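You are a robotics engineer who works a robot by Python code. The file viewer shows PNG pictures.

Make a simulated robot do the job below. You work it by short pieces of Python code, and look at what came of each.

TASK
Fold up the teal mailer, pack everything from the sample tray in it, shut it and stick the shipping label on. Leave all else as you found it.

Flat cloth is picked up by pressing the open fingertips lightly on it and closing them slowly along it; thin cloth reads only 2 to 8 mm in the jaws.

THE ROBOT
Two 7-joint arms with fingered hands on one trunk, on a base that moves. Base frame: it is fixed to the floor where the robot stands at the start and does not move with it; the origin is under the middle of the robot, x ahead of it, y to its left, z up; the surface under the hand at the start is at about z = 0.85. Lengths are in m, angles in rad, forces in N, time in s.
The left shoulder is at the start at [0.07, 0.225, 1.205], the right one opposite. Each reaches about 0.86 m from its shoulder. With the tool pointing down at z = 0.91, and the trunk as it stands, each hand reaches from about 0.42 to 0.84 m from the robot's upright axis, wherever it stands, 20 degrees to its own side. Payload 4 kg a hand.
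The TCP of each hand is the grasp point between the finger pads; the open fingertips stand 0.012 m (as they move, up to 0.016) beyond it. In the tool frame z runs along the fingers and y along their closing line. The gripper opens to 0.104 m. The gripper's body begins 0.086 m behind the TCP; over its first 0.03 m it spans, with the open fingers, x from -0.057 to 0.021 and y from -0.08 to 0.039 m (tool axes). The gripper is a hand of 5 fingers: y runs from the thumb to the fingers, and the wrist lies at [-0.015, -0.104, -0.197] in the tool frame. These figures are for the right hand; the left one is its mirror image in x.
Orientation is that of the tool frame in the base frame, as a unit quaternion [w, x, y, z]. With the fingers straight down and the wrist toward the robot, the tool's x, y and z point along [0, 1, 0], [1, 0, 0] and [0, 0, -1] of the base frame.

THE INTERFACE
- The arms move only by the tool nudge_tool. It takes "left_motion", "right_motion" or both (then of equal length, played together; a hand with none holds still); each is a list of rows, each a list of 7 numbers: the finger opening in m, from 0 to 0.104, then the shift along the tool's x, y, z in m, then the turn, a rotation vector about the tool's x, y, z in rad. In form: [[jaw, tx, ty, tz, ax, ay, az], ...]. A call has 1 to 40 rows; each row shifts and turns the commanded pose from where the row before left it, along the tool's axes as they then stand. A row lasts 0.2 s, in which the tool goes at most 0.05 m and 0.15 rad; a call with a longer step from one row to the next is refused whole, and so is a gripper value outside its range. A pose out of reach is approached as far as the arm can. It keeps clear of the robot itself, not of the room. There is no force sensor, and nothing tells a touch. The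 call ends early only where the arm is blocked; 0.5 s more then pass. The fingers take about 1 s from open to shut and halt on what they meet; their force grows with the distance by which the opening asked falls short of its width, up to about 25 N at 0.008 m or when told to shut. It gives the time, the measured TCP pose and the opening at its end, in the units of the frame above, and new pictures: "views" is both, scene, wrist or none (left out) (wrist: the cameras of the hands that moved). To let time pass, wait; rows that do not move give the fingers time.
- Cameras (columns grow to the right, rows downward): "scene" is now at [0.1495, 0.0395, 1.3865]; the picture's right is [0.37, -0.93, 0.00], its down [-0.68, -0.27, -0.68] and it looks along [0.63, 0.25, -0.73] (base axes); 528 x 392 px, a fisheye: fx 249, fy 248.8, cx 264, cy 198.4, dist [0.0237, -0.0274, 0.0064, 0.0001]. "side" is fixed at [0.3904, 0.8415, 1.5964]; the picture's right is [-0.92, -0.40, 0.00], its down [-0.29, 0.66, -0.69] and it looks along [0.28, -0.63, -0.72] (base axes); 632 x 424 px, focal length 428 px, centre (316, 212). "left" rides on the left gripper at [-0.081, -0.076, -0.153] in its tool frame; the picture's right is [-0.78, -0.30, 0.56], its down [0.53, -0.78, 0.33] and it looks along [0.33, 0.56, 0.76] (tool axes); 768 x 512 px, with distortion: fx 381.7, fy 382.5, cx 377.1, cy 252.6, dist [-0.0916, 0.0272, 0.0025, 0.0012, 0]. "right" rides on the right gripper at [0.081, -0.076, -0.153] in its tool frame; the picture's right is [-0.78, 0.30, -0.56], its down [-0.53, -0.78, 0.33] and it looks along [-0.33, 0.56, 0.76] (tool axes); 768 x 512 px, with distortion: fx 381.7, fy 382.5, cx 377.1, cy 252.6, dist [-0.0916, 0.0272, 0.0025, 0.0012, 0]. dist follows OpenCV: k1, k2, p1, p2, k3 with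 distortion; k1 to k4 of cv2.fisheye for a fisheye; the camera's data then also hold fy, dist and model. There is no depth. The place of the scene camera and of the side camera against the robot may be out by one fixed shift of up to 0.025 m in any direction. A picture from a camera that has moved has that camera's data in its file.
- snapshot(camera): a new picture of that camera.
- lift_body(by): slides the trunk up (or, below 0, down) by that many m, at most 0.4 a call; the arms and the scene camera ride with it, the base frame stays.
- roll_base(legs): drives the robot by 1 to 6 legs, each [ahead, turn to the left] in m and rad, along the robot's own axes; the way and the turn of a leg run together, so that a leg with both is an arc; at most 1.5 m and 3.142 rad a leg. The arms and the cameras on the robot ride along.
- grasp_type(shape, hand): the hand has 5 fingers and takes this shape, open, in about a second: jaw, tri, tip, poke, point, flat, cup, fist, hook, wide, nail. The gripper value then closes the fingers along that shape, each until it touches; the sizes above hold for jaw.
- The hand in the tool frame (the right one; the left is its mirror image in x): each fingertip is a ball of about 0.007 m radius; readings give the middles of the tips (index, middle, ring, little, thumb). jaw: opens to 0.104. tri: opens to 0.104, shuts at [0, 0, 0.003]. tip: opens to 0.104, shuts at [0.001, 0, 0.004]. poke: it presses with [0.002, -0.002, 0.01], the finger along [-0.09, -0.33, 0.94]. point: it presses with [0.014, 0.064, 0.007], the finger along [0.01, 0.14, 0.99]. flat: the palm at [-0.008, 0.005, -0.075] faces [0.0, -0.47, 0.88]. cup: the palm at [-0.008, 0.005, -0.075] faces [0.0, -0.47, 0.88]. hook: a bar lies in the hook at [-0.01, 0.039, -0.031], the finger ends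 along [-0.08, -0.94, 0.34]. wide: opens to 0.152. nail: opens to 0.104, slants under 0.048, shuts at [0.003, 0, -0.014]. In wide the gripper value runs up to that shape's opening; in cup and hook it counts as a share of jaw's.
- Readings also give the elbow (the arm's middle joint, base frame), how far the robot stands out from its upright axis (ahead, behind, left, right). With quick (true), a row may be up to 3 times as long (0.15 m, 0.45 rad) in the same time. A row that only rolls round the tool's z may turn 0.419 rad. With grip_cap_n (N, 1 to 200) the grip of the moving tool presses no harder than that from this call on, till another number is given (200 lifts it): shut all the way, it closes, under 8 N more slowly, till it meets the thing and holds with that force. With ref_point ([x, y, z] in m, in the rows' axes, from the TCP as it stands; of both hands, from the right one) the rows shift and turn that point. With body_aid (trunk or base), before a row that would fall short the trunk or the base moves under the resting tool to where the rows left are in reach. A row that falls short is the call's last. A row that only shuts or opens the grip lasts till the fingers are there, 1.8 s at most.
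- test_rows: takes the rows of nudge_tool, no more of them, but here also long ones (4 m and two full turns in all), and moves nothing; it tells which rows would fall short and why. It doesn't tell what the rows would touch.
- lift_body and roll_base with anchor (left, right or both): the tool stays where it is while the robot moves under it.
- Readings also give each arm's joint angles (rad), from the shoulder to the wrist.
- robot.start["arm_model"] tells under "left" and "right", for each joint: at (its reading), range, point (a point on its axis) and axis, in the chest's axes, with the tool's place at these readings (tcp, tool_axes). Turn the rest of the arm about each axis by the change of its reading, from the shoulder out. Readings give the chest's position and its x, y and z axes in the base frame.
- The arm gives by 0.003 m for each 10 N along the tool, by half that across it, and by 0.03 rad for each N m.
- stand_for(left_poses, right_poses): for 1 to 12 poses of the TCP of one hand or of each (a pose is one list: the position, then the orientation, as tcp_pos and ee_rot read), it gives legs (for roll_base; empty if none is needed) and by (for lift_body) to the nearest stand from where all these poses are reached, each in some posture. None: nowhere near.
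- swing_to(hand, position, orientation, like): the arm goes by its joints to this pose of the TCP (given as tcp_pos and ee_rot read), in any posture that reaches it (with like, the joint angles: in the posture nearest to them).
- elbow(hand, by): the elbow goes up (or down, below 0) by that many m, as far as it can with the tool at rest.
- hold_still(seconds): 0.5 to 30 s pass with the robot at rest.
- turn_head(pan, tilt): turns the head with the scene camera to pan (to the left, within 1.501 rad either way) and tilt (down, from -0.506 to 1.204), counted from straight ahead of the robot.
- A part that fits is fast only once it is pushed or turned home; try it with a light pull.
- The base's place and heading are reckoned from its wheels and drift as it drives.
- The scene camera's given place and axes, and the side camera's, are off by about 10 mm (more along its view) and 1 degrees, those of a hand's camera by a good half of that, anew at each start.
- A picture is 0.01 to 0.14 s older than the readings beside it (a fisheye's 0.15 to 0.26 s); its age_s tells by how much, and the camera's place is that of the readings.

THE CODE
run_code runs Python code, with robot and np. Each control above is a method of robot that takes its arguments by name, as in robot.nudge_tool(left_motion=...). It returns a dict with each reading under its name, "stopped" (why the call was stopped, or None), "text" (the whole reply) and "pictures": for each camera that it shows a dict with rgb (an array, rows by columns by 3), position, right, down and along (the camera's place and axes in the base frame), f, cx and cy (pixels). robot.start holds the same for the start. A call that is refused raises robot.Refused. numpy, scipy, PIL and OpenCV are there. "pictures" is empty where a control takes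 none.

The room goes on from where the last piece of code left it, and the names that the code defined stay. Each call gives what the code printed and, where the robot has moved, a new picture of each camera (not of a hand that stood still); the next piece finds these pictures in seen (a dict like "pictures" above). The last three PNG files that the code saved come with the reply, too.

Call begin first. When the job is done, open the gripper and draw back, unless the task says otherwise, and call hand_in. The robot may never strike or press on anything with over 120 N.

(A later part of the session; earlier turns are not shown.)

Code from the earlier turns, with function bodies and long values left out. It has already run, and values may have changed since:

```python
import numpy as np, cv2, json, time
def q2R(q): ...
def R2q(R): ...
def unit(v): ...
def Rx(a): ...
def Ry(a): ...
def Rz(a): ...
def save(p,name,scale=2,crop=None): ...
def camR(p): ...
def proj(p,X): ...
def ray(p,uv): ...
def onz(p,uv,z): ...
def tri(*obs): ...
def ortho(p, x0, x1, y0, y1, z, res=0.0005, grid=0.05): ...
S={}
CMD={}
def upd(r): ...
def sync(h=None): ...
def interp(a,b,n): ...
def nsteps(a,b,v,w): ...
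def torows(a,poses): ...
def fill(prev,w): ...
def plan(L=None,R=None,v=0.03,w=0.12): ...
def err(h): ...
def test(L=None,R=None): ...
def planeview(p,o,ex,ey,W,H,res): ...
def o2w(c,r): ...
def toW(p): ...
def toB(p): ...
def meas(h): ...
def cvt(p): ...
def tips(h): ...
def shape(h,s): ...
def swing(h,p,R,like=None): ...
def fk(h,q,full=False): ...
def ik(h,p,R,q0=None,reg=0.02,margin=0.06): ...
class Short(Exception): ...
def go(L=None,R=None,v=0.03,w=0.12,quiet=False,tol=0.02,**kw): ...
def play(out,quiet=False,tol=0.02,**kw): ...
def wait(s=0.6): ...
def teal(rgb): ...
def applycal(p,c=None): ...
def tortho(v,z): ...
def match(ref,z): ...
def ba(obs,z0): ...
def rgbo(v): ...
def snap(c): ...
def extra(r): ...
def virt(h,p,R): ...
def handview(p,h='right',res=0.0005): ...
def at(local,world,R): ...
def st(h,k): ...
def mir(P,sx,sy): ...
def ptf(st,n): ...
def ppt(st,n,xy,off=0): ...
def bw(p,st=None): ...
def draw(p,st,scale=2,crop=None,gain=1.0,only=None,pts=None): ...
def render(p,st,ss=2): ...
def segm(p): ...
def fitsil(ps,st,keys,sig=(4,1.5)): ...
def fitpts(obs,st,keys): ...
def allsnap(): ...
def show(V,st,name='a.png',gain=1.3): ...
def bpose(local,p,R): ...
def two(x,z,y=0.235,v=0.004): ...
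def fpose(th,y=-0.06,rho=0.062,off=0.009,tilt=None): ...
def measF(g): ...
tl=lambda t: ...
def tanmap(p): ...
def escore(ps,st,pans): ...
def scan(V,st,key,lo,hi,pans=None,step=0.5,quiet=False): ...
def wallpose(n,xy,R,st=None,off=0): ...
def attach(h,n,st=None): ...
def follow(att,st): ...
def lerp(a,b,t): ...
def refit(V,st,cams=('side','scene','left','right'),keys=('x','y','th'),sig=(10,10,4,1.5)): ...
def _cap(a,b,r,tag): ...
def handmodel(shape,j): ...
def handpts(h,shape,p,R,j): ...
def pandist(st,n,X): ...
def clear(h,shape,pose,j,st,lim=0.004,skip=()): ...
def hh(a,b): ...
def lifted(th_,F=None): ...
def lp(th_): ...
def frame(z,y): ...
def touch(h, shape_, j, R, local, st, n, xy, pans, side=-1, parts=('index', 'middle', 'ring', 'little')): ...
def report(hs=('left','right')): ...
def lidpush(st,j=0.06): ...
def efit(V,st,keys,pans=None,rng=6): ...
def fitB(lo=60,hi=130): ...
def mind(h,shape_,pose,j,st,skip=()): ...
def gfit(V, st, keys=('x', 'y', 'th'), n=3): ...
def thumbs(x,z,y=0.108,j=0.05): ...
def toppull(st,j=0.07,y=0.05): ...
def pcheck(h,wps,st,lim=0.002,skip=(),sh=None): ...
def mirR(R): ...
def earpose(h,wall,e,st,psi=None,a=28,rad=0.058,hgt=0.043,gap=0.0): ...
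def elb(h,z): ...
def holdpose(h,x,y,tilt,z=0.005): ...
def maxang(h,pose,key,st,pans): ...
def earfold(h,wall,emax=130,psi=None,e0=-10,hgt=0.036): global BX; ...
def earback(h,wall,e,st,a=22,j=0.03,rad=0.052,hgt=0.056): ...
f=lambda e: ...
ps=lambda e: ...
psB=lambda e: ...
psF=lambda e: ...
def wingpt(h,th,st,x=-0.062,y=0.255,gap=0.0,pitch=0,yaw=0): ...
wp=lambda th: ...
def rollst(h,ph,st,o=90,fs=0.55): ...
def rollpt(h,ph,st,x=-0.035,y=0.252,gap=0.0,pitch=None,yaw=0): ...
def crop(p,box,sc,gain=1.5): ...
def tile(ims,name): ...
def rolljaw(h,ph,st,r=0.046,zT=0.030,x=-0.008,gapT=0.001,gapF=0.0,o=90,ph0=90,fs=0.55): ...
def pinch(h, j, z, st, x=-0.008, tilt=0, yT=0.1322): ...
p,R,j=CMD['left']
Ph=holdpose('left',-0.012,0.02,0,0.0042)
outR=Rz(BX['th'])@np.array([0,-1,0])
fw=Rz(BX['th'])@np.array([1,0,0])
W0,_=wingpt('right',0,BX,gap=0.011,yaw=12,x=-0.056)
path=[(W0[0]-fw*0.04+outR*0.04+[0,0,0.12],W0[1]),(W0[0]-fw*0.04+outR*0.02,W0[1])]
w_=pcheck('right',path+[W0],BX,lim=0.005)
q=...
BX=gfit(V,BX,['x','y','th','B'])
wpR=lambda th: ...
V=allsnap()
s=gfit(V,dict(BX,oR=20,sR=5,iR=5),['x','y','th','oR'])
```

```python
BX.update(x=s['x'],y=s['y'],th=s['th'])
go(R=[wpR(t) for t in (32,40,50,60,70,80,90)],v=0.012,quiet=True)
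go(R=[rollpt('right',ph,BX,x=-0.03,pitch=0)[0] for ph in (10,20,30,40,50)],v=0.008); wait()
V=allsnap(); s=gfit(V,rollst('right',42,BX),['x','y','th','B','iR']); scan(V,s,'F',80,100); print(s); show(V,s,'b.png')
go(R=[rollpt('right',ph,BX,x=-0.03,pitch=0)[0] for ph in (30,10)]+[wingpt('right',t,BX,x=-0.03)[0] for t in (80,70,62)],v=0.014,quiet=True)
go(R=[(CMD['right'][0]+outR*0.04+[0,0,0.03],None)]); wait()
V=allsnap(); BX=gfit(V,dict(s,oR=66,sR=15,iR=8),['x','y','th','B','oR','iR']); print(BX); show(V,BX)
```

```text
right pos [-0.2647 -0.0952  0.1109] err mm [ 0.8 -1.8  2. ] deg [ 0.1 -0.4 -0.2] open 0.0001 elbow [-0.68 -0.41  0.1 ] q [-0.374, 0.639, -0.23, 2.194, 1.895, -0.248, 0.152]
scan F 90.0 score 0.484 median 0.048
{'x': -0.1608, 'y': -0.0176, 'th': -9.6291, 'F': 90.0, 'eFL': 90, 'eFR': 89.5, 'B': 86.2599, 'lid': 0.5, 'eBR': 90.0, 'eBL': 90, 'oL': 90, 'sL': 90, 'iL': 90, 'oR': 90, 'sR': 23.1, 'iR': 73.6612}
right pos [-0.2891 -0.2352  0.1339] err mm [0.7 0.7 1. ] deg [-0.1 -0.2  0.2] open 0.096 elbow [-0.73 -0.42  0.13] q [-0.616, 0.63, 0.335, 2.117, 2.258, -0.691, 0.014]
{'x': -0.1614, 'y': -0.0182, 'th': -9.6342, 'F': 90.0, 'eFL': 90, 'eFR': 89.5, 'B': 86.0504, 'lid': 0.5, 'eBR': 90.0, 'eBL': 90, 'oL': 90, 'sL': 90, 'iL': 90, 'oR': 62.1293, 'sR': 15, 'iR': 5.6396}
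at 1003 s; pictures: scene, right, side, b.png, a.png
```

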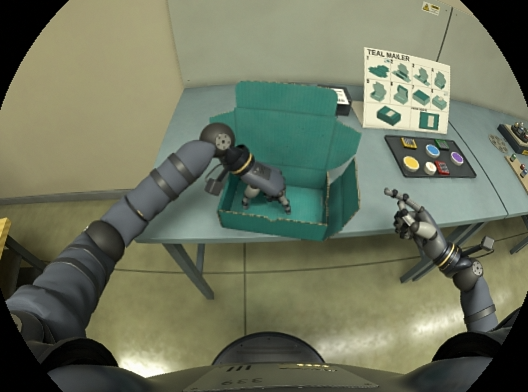

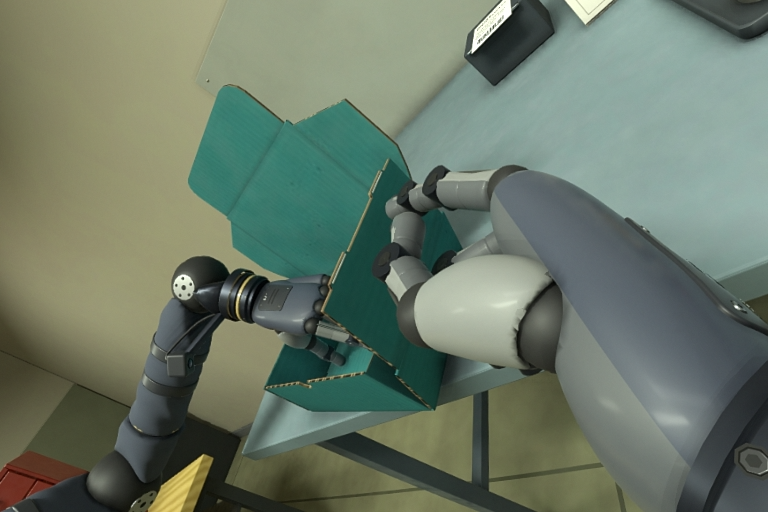

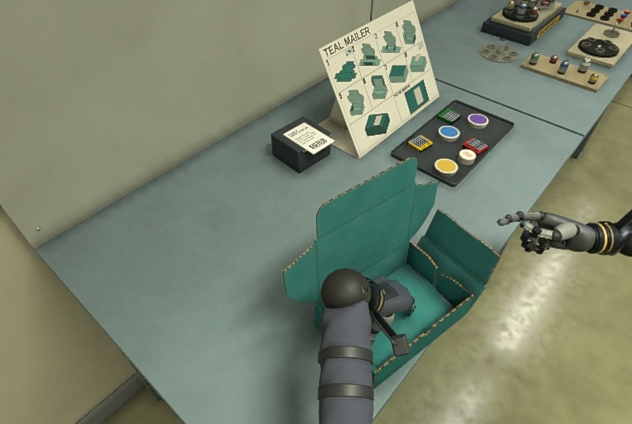

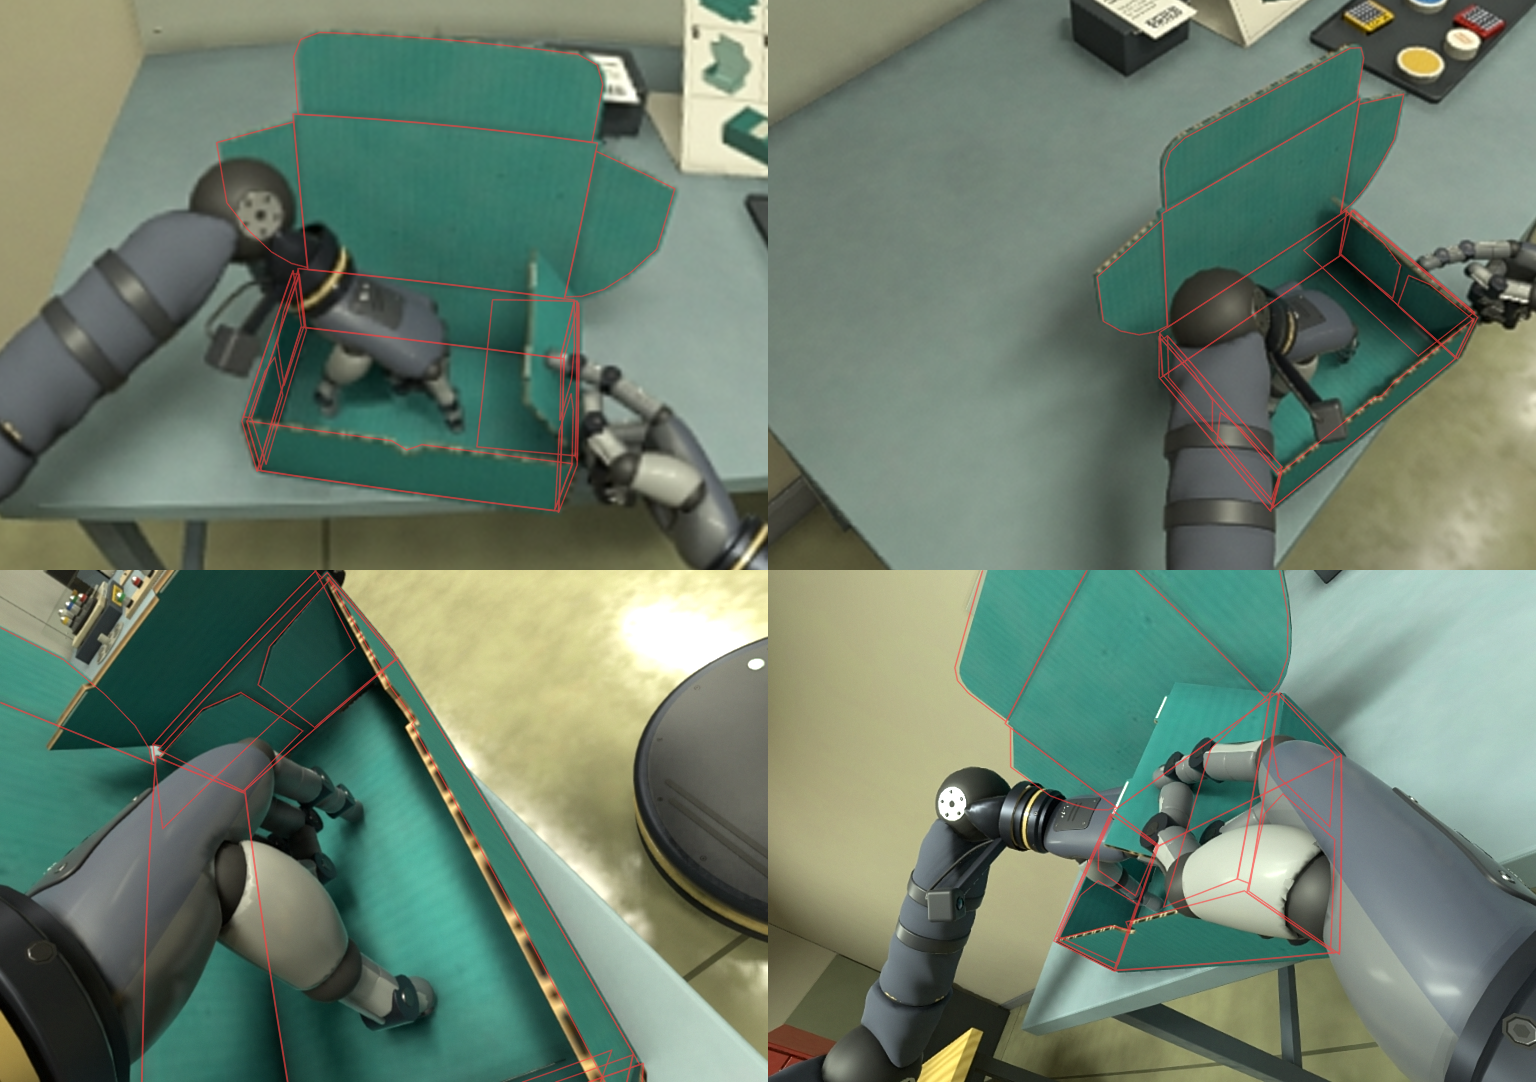

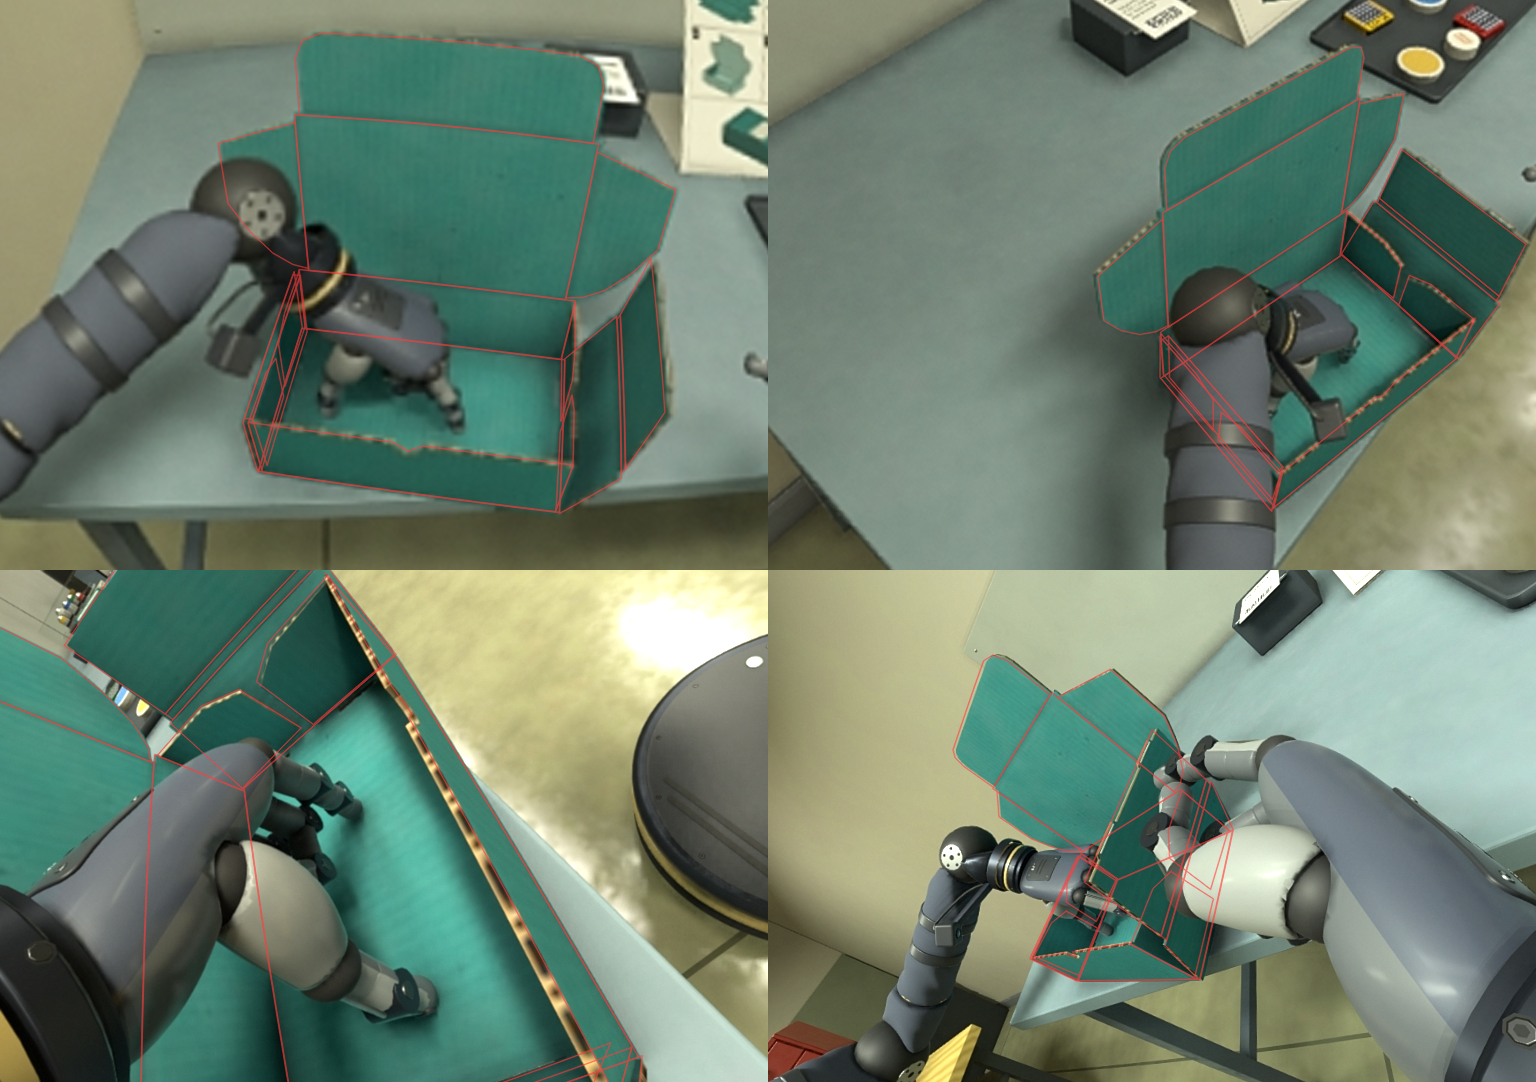

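```python
P0,_=rolljaw('right',0,BX)
pf=P0[0]+outR*0.11+[0,0,0.07]
go(R=[(CMD['right'][0]+outR*0.06+[0,0,0.04],None)],quiet=True)
w_=pcheck('right',[(pf,P0[1])],BX,lim=0.01); print(w_); assert not w_
go(R=[(pf,P0[1])]); shape('right','jaw')
path=[(P0[0]+outR*0.07+[0,0,0.01],P0[1],P0[2]),(P0[0]+outR*0.05,P0[1],P0[2])]
w_=pcheck('right',path,BX,lim=0.003); print(w_); assert not w_
go(R=path)
for ph in (60,100,130,150):
    P,s2=rolljaw('right',ph,BX); print(ph,hh(('tip',)+tuple(meas('left')[:2])+(0.087,),('jaw',)+P),clear('left','tip',meas('left')[:2],0.09,s2,0.012,skip=('base',)))
go(R=[rolljaw('right',ph,BX)[0] for ph in (5,20,35,50,65,80,90,100)],v=0.008,w=0.06,grip_cap_n=200); wait()
V=allsnap(); s=gfit(V,rollst('right',96,BX),['x','y','th','B']); scan(V,s,'iR',10,80,pans=['iR']); scan(V,s,'F',80,100); print(s); show(V,s)
```

```text
{}
right pos [-0.2142 -0.2868  0.1745] err mm [1.4 0.1 0.7] deg [ 0.  -0.2  0.1] open 0.096 elbow [-0.52 -0.46  0.14] q [0.25, 0.791, 0.159, 1.637, 2.15, -1.562, -1.155]
{}
right pos [-0.2048 -0.2281  0.1055] err mm [ 0.5 -0.3  1.7] deg [0.  0.  0.1] open 0.0663 elbow [-0.53 -0.42  0.1 ] q [0.201, 0.654, 0.052, 1.648, 2.012, -1.47, -1.251]
60 palm/middletip 58 ['index-table 11', 'indextip-table 1', 'thumbtip-table 1']
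100 index/indextip 38 ['index-table 11', 'indextip-table 1', 'thumbtip-table 1']
130 index/index 31 ['index-table 11', 'indextip-table 1', 'thumbtip-table 1']
150 index/index 36 ['index-table 11', 'indextip-table 1', 'thumbtip-table 1']
right pos [-0.1863 -0.1194  0.0623] err mm [ 0.4 -0.3  2.4] deg [-0.  -0.2 -0. ] open 0.06 elbow [-0.5  -0.38  0.08] q [0.272, 0.517, -0.197, 1.709, 1.756, -1.276, -1.171]
scan iR 62.5 score 0.159 median 0.108
scan F 90.0 score 0.592 median 0.042
{'x': -0.1608, 'y': -0.0184, 'th': -9.4902, 'F': 90.0, 'eFL': 90, 'eFR': 89.5, 'B': 86.1912, 'lid': 0.5, 'eBR': 90.0, 'eBL': 90, 'oL': 90, 'sL': 90, 'iL': 90, 'oR': 90, 'sR': 52.800000000000004, 'iR': 62.5}
at 1017 s; pictures: scene, right, side, a.png
```

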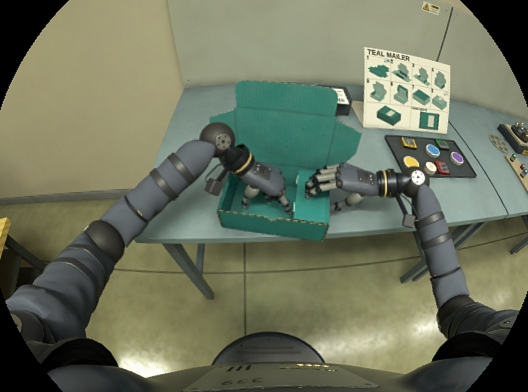

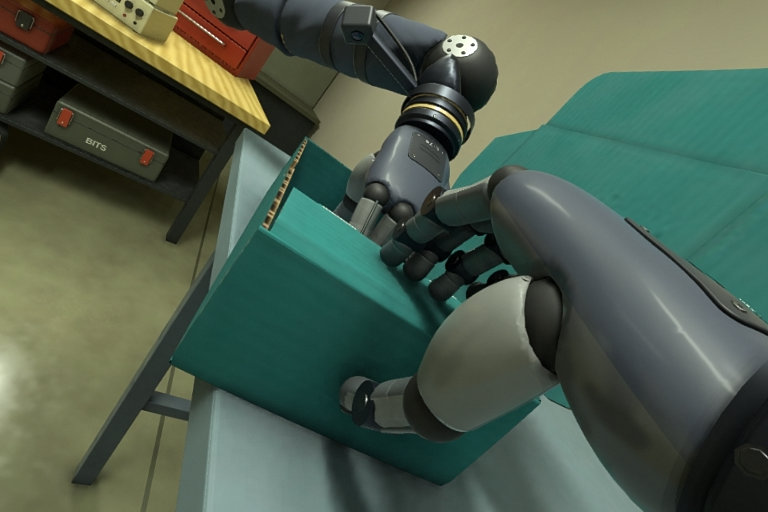

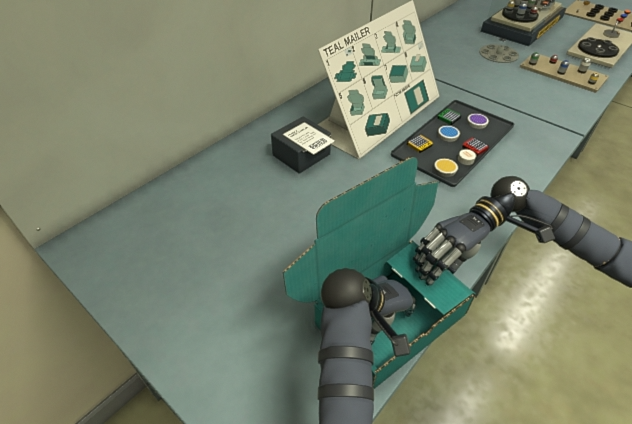

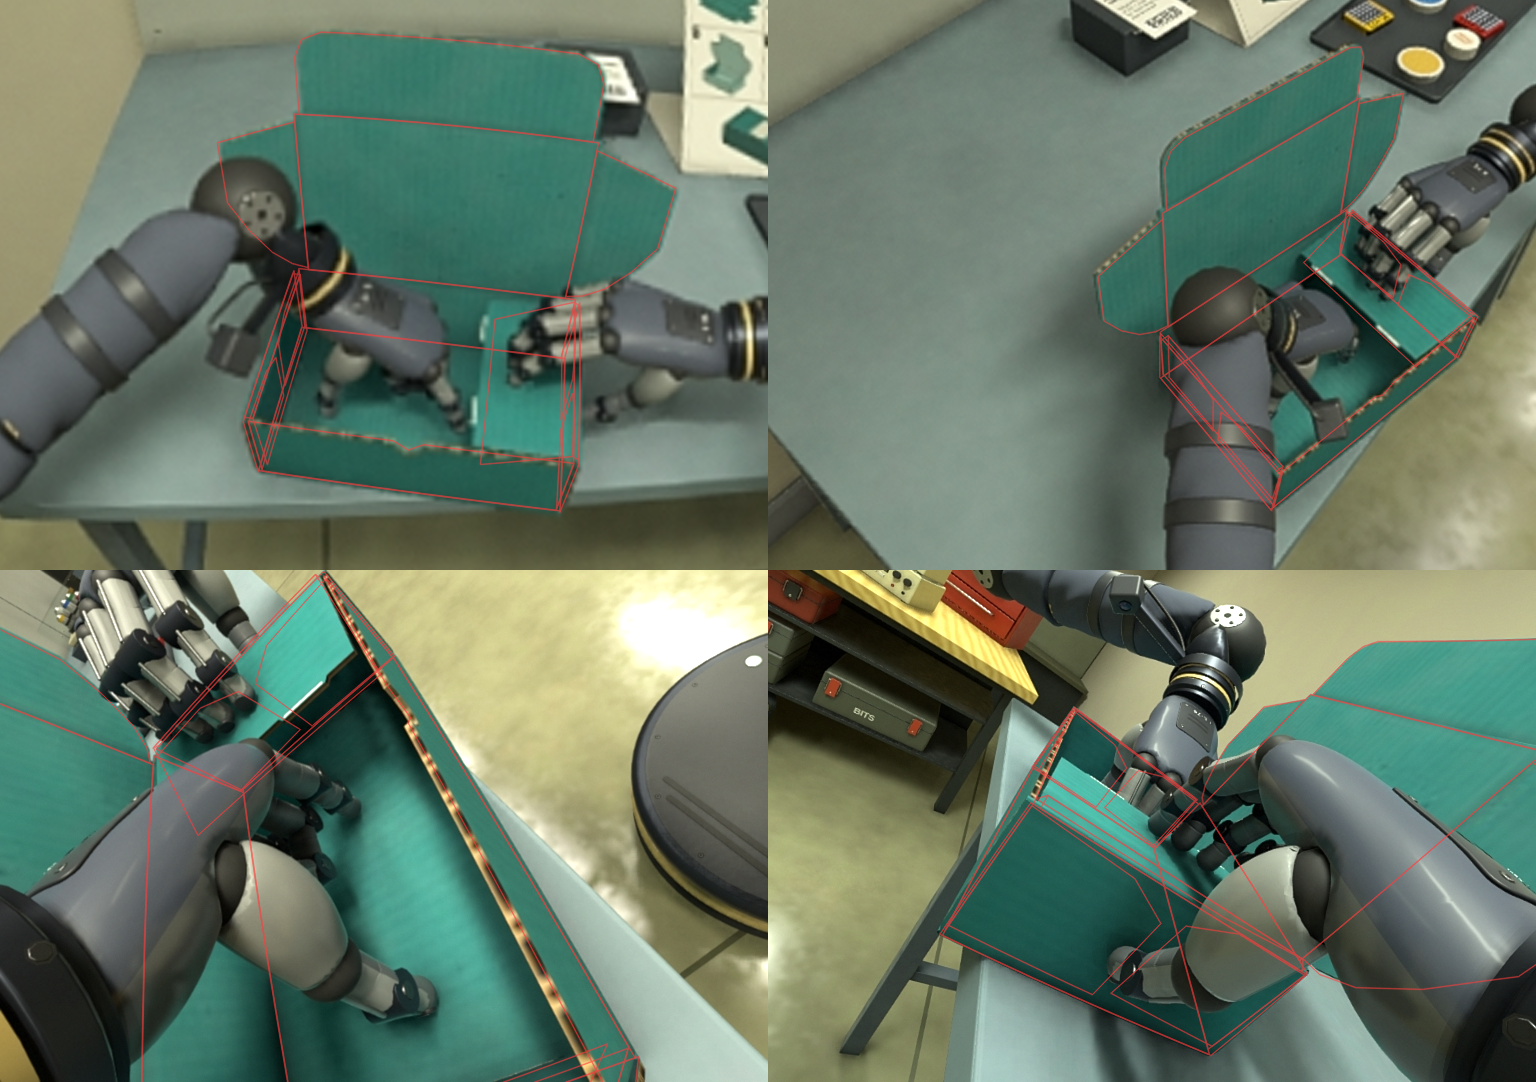

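```python
BX=dict(s,sR=55,iR=40)
go(R=[rolljaw('right',ph,BX)[0] for ph in (108,116,124,132,141,150,156)],v=0.006,w=0.04); wait()
print(S['right_opening'],CMD['right'][2])
V=allsnap(); s=gfit(V,rollst('right',152,BX),['x','y','th','B']); print(s); show(V,s,'b.png')
BX=s
go(R=[pinch('right',0.036,0.034,BX,tilt=3)],v=0.004); go(R=[pinch('right',0.036,0.017,BX)],v=0.004); wait()
go(R=[pinch('right',j,0.017,BX) for j in (0.030,0.025,0.02)],v=0.002); wait(1.0); report()
V=allsnap(); tile([crop(V['left'],(100,0,470,260),3,2.0)],'c.png')
```

```text
right pos [-0.1872 -0.1263  0.0417] err mm [-0.1  0.7  2.5] deg [-0.  -0.3  0.2] open 0.0317 elbow [-0.45 -0.4   0.12] q [0.504, 0.595, -0.476, 1.822, 1.344, -1.405, -0.777]
0.0282 0.027800880635980067
{'x': -0.1608, 'y': -0.018, 'th': -9.5318, 'F': 90.0, 'eFL': 90, 'eFR': 89.5, 'B': 86.2153, 'lid': 0.5, 'eBR': 90.0, 'eBL': 90, 'oL': 90, 'sL': 90, 'iL': 90, 'oR': 90, 'sR': 83.60000000000001, 'iR': 68.39999999999999}
right pos [-0.1867 -0.1212  0.0395] err mm [-0.4  0.4  1.6] deg [0.2 0.2 0.3] open 0.0349 elbow [-0.43 -0.39  0.12] q [0.552, 0.576, -0.531, 1.819, 1.285, -1.449, -0.719]
right pos [-0.1845 -0.1205  0.0214] err mm [1.8 0.9 1.9] deg [ 0.1 -0.1  0.3] open 0.0351 elbow [-0.43 -0.39  0.12] q [0.555, 0.564, -0.572, 1.799, 1.229, -1.447, -0.717]
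right pos [-0.1866 -0.1287  0.019 ] err mm [ 1.   0.6 -0.5] deg [ 0.  -0.2  0.5] open 0.024 elbow [-0.44 -0.4   0.12] q [0.545, 0.581, -0.562, 1.801, 1.243, -1.443, -0.733]
left pos [-0.1685  0.0027  0.0113] err mm [ 1.3 -1.3  4.6] deg [-0.8 -0.2  0.1] open 0.0881 elbow [-0.35  0.33  0.15] q [0.829, 0.358, -0.92, 1.522, 1.349, -1.374, -0.881]
right pos [-0.1867 -0.1285  0.0191] err mm [ 0.9  0.8 -0.4] deg [ 0.  -0.2  0.5] open 0.0244 elbow [-0.44 -0.4   0.12] q [0.545, 0.581, -0.562, 1.801, 1.243, -1.445, -0.731]
at 1031 s; pictures: scene, right, side, b.png, c.png
```

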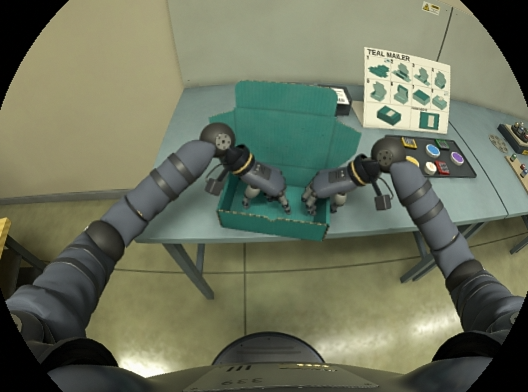

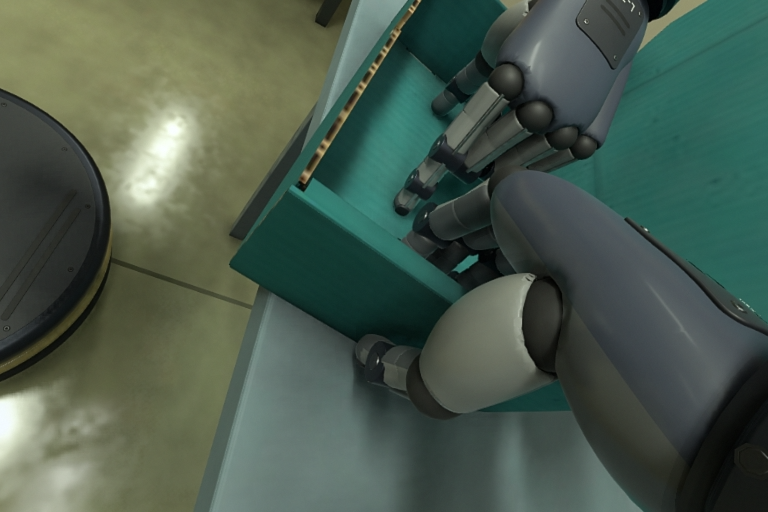

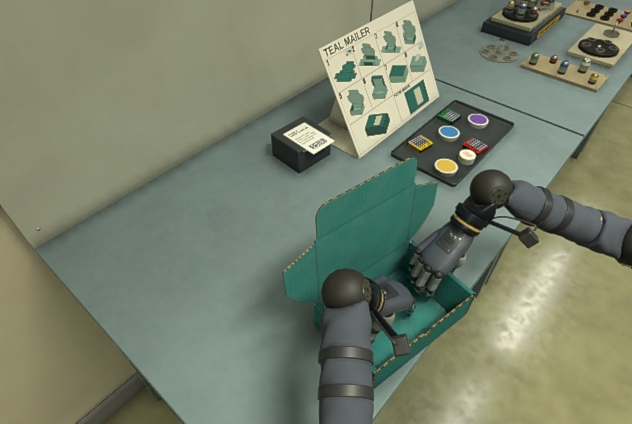

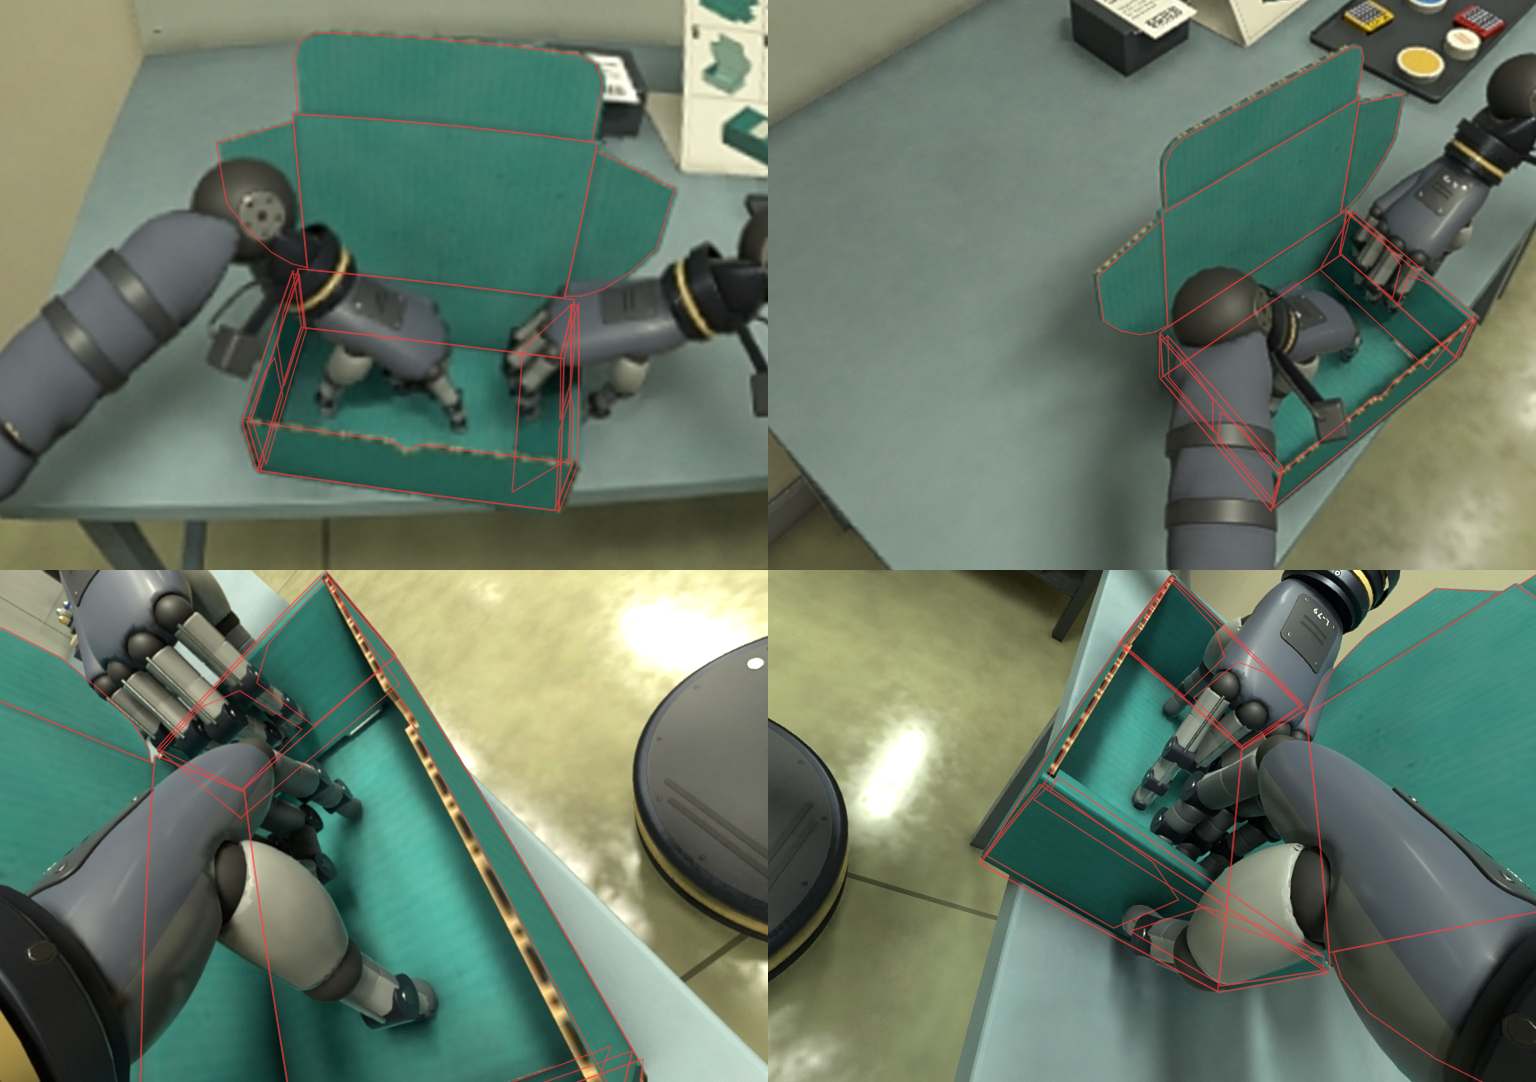

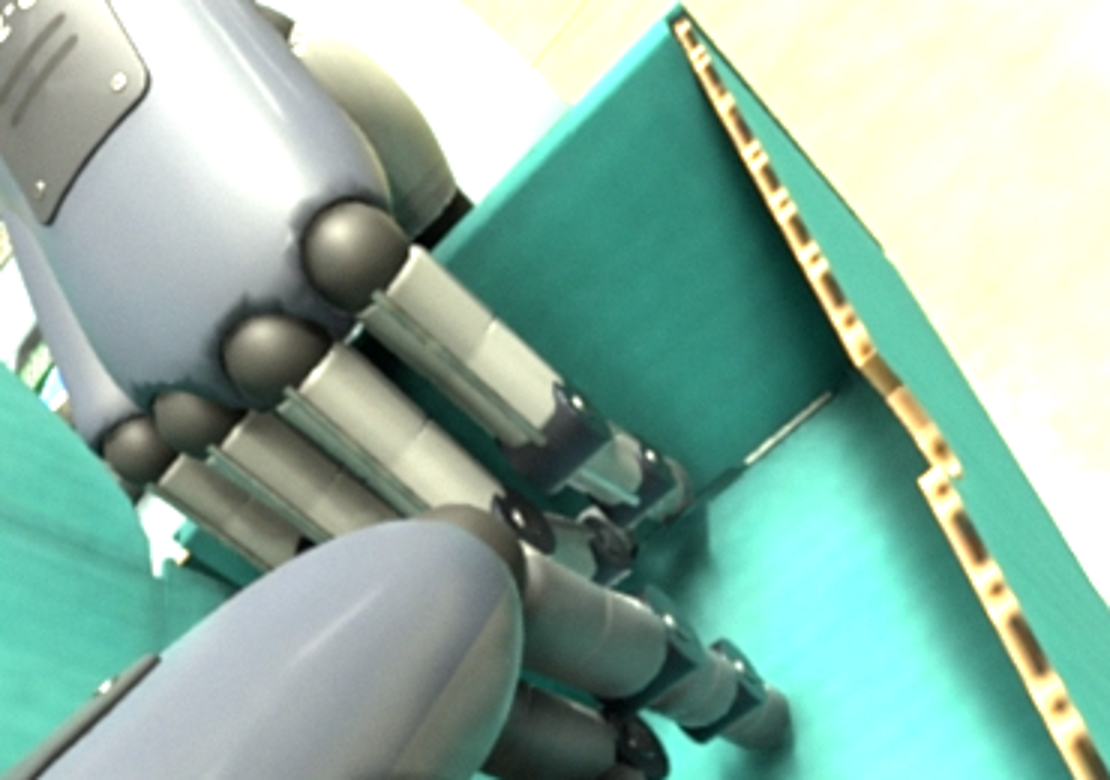

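```python
for j in (0.015,0.011,0.007):
    go(R=[pinch('right',j,0.017,BX)],v=0.002); wait(0.6); print(j,S['right_opening'])
P=pinch('right',0.008,0.017,BX)
go(R=[(P[0],P[1],0.0)],v=0.002); wait(1.0); print(S['right_opening'],S['right_fingertips'])
V1=allsnap()
assert S['right_opening']<0.0095
go(R=[(P[0],P[1],0.016)],v=0.002); wait(1.0)
V2=allsnap()
go(R=[(P[0]-outR*0.008,P[1],0.05)],v=0.004); wait(1.5)
BX.update(oR=90,sR=90,iR=90,eFR=90,eBR=90)
V=allsnap(); tile([crop(v['left'],(200,0,420,200),2.4,1.8) for v in (V1,V2,V)],'c.png'); show(V,BX)
```

```text
right pos [-0.1867 -0.1305  0.0202] err mm [1.3 1.3 0.7] deg [ 0.1 -0.3  0.3] open 0.0185 elbow [-0.44 -0.4   0.12] q [0.541, 0.588, -0.559, 1.803, 1.246, -1.443, -0.737]
0.015 0.0178
right pos [-0.1875 -0.1347  0.0187] err mm [ 0.9 -1.  -0.8] deg [-0.1 -0.2  0.3] open 0.0152 elbow [-0.44 -0.4   0.12] q [0.539, 0.592, -0.557, 1.801, 1.25, -1.445, -0.74]
0.011 0.0117
right pos [-0.1871 -0.1341  0.0192] err mm [ 1.6  1.6 -0.3] deg [ 0.1 -0.2  0.5] open 0.0129 elbow [-0.44 -0.4   0.12] q [0.538, 0.595, -0.553, 1.805, 1.253, -1.443, -0.742]
0.007 0.0113
right pos [-0.1873 -0.1347  0.0207] err mm [1.3 0.5 1.2] deg [-0.1 -0.2  0.6] open 0.0082 elbow [-0.44 -0.4   0.13] q [0.541, 0.595, -0.553, 1.803, 1.253, -1.447, -0.742]
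0.0082 [[0.0072, 0.0104, 0.0028], [-0.0113, 0.0111, 0.0036], [-0.0281, 0.0107, -0.0018], [-0.0419, 0.0093, -0.013], [-0.0002, -0.0082, 0.0015]]
right pos [-0.1875 -0.136   0.0199] err mm [ 1.1 -0.8  0.4] deg [ 0.  -0.2  0.2] open 0.0153 elbow [-0.44 -0.4   0.12] q [0.538, 0.595, -0.553, 1.806, 1.253, -1.445, -0.738]
right pos [-0.1861 -0.1289  0.0201] err mm [ 1.1 -1.5  0.6] deg [ 0.  -0.2  0.2] open 0.0467 elbow [-0.44 -0.39  0.12] q [0.55, 0.578, -0.565, 1.799, 1.241, -1.445, -0.728]
at 1044 s; pictures: scene, right, side, c.png, a.png
```

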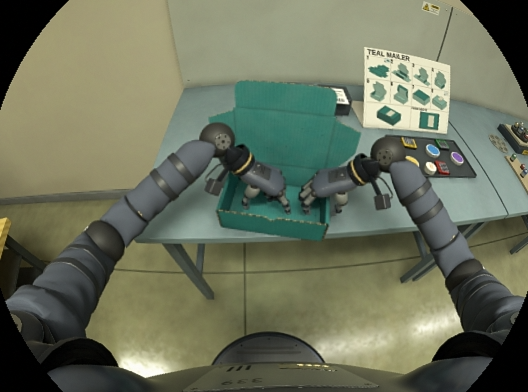

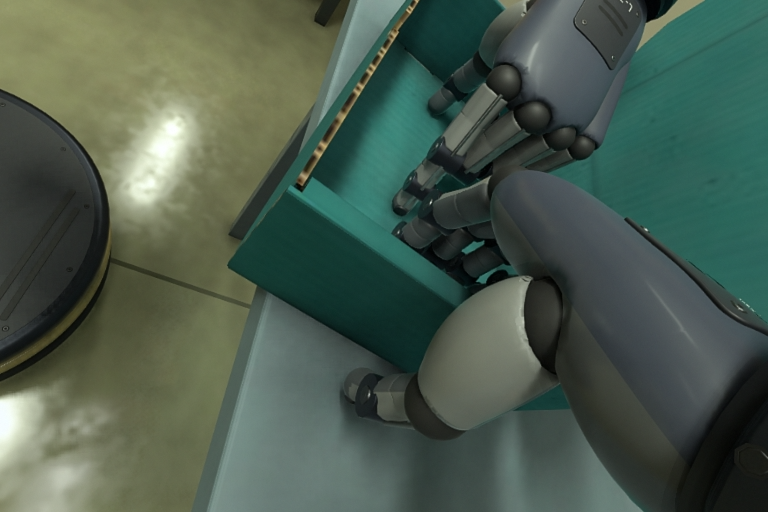

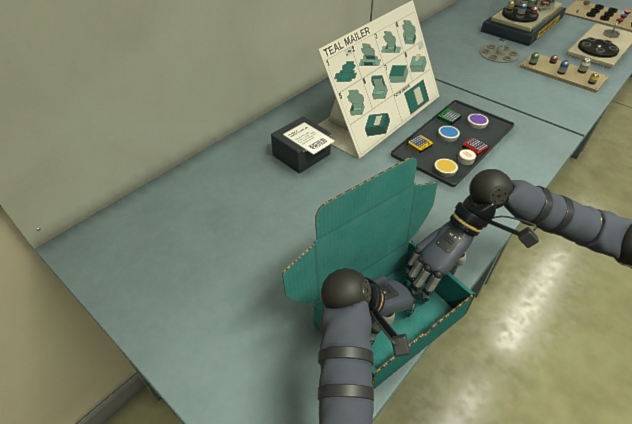

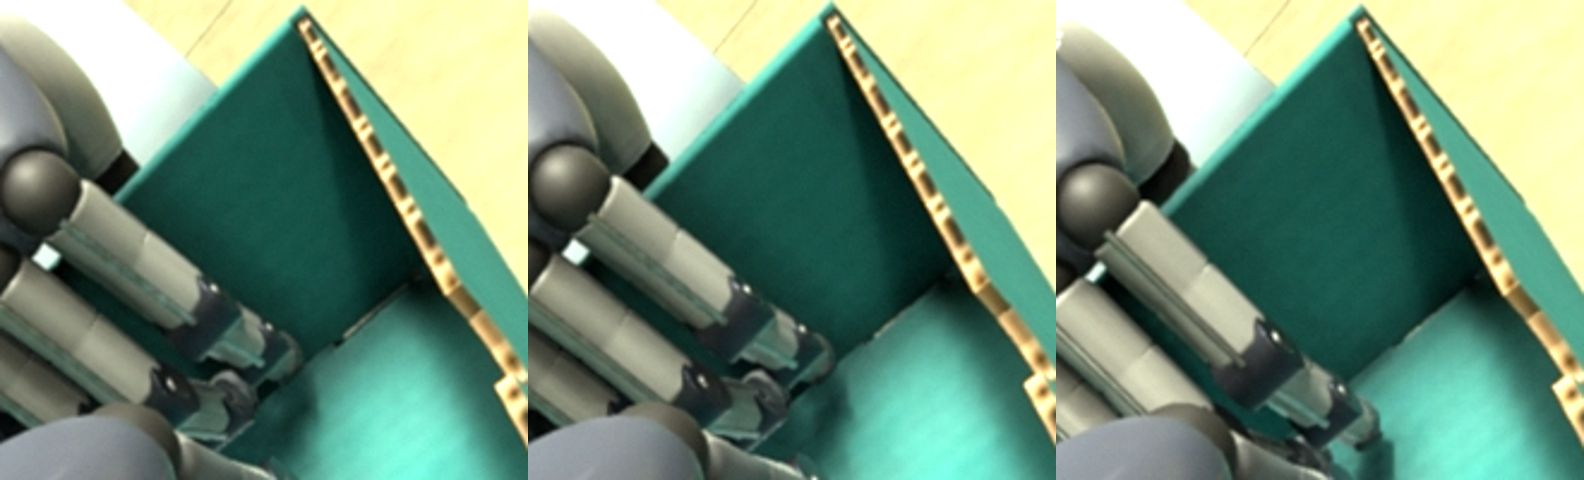

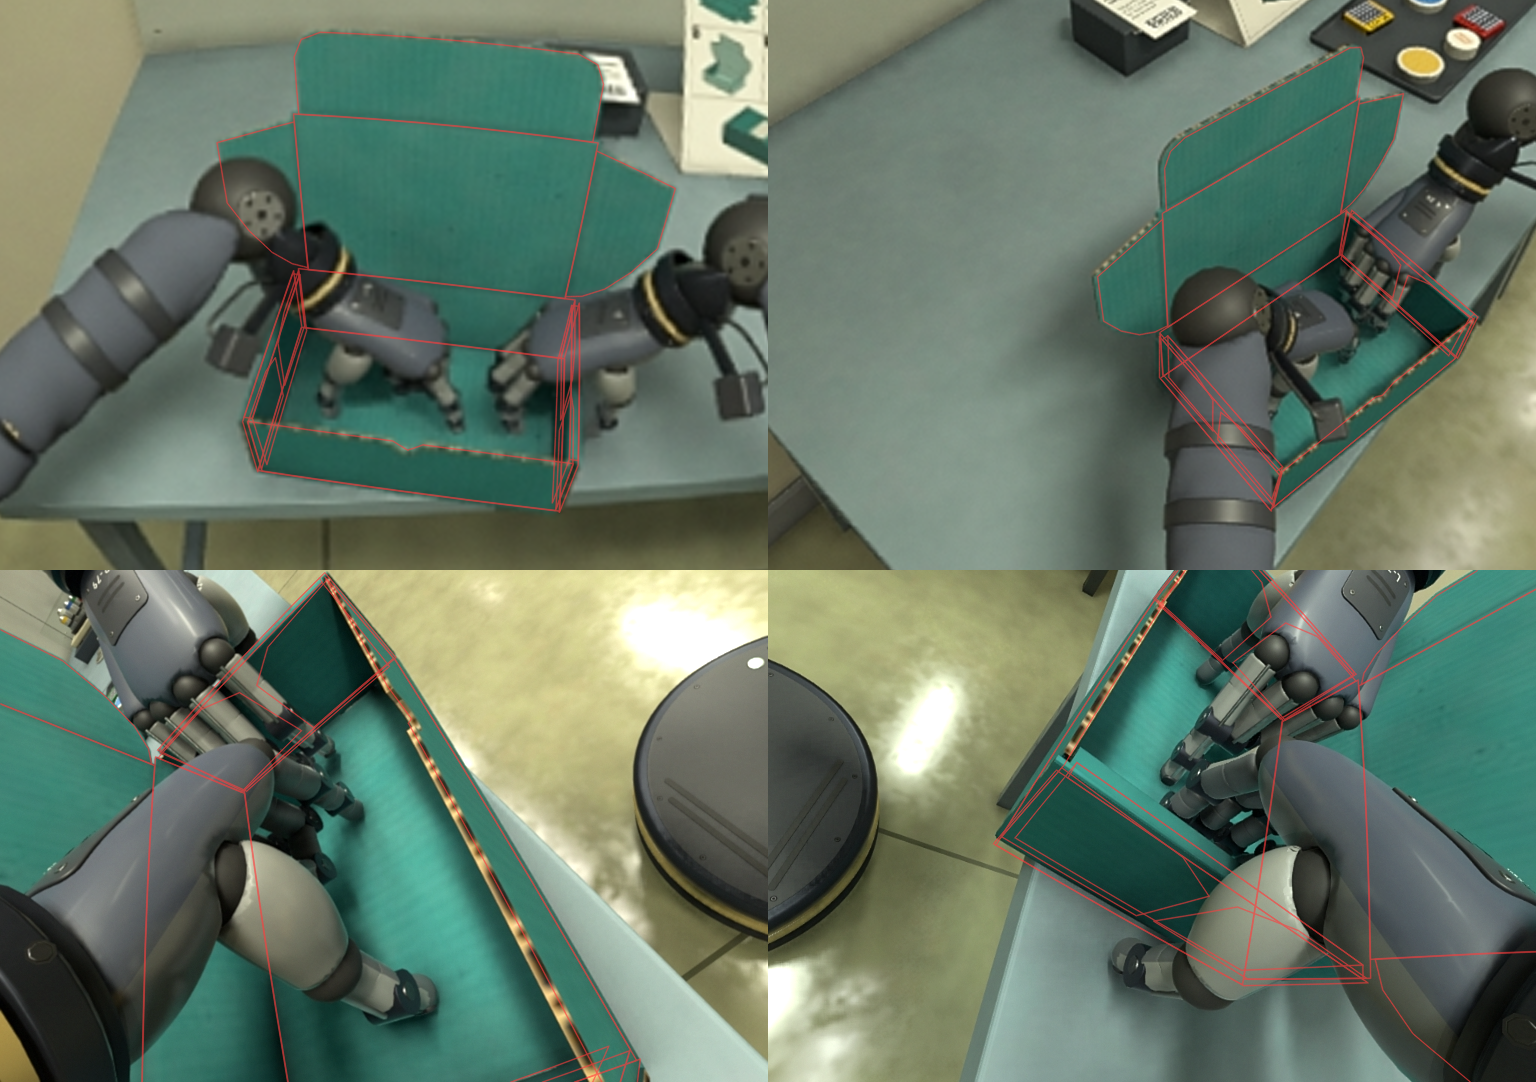

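```python
p=CMD['left'][0]
go(L=[(p+[0,0,0.03],None)],v=0.01,quiet=True)
PL=pinch('left',0.0085,0.04,BX); PR=pinch('right',0.0085,0.04,BX)
go(L=[(p+[0,0,0.11],None),(PL[0]+[0,0,0.085],PL[1])],R=[(PR[0],PR[1],0.035)],quiet=True)
shape('left','jaw')
path=[(PL[0]+[0,0,0.085],PL[1],0.035),(PL[0],PL[1],0.035)]
w_=pcheck('left',path,BX); print(w_); assert not w_
go(L=path[:1],quiet=True); go(L=path[1:],v=0.012,quiet=True)
V=allsnap(); BX=gfit(V,BX,['x','y','th','B']); print(BX)
PL=pinch('left',0.0085,0.04,BX); PR=pinch('right',0.0085,0.04,BX)
go(L=[(PL[0],PL[1],0.02)],R=[(PR[0],PR[1],0.02)],quiet=True)
go(L=[(None,None,0.0)],R=[(None,None,0.0)],grip_cap_n=10); wait()
T=dict(BX,x=-0.115,y=-0.125,th=0)
sts=[{k:BX[k]+(T[k]-BX[k])*f for k in BX} for f in np.linspace(0.1,1,10)]
for h in ('left','right'):
    Pp=pinch(h,0.0085,0.04,T); r=ik(h,Pp[0],Pp[1]); print(np.round(r[0],2),r[1])
```

```text
{}
{'x': -0.1606, 'y': -0.0166, 'th': -9.6514, 'F': 90.0, 'eFL': 90, 'eFR': 90, 'B': 86.1475, 'lid': 0.5, 'eBR': 90, 'eBL': 90, 'oL': 90, 'sL': 90, 'iL': 90, 'oR': 90, 'sR': 90, 'iR': 90}
left pos [-0.1473  0.1038  0.0428] err mm [1.  0.8 0.3] deg [-0.1 -0.1 -0. ] open 0.0061 elbow [-0.36  0.38  0.17] q [0.84, 0.531, -0.787, 1.534, 1.475, -1.499, -1.014]
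right pos [-0.1892 -0.1312  0.0443] err mm [-0.6  2.3  1.8] deg [-0.1 -0.2  0.8] open 0.0029 elbow [-0.43 -0.4   0.13] q [0.576, 0.6, -0.545, 1.843, 1.274, -1.487, -0.691]
[ 0.9   0.29 -0.87  1.42  1.28 -1.38 -0.75] 5.354839335152913e-06
[ 0.73  0.64 -0.48  1.4   1.44 -1.64 -1.19] 1.61434712310673e-05
at 1057 s; pictures: scene, right, left, side
```

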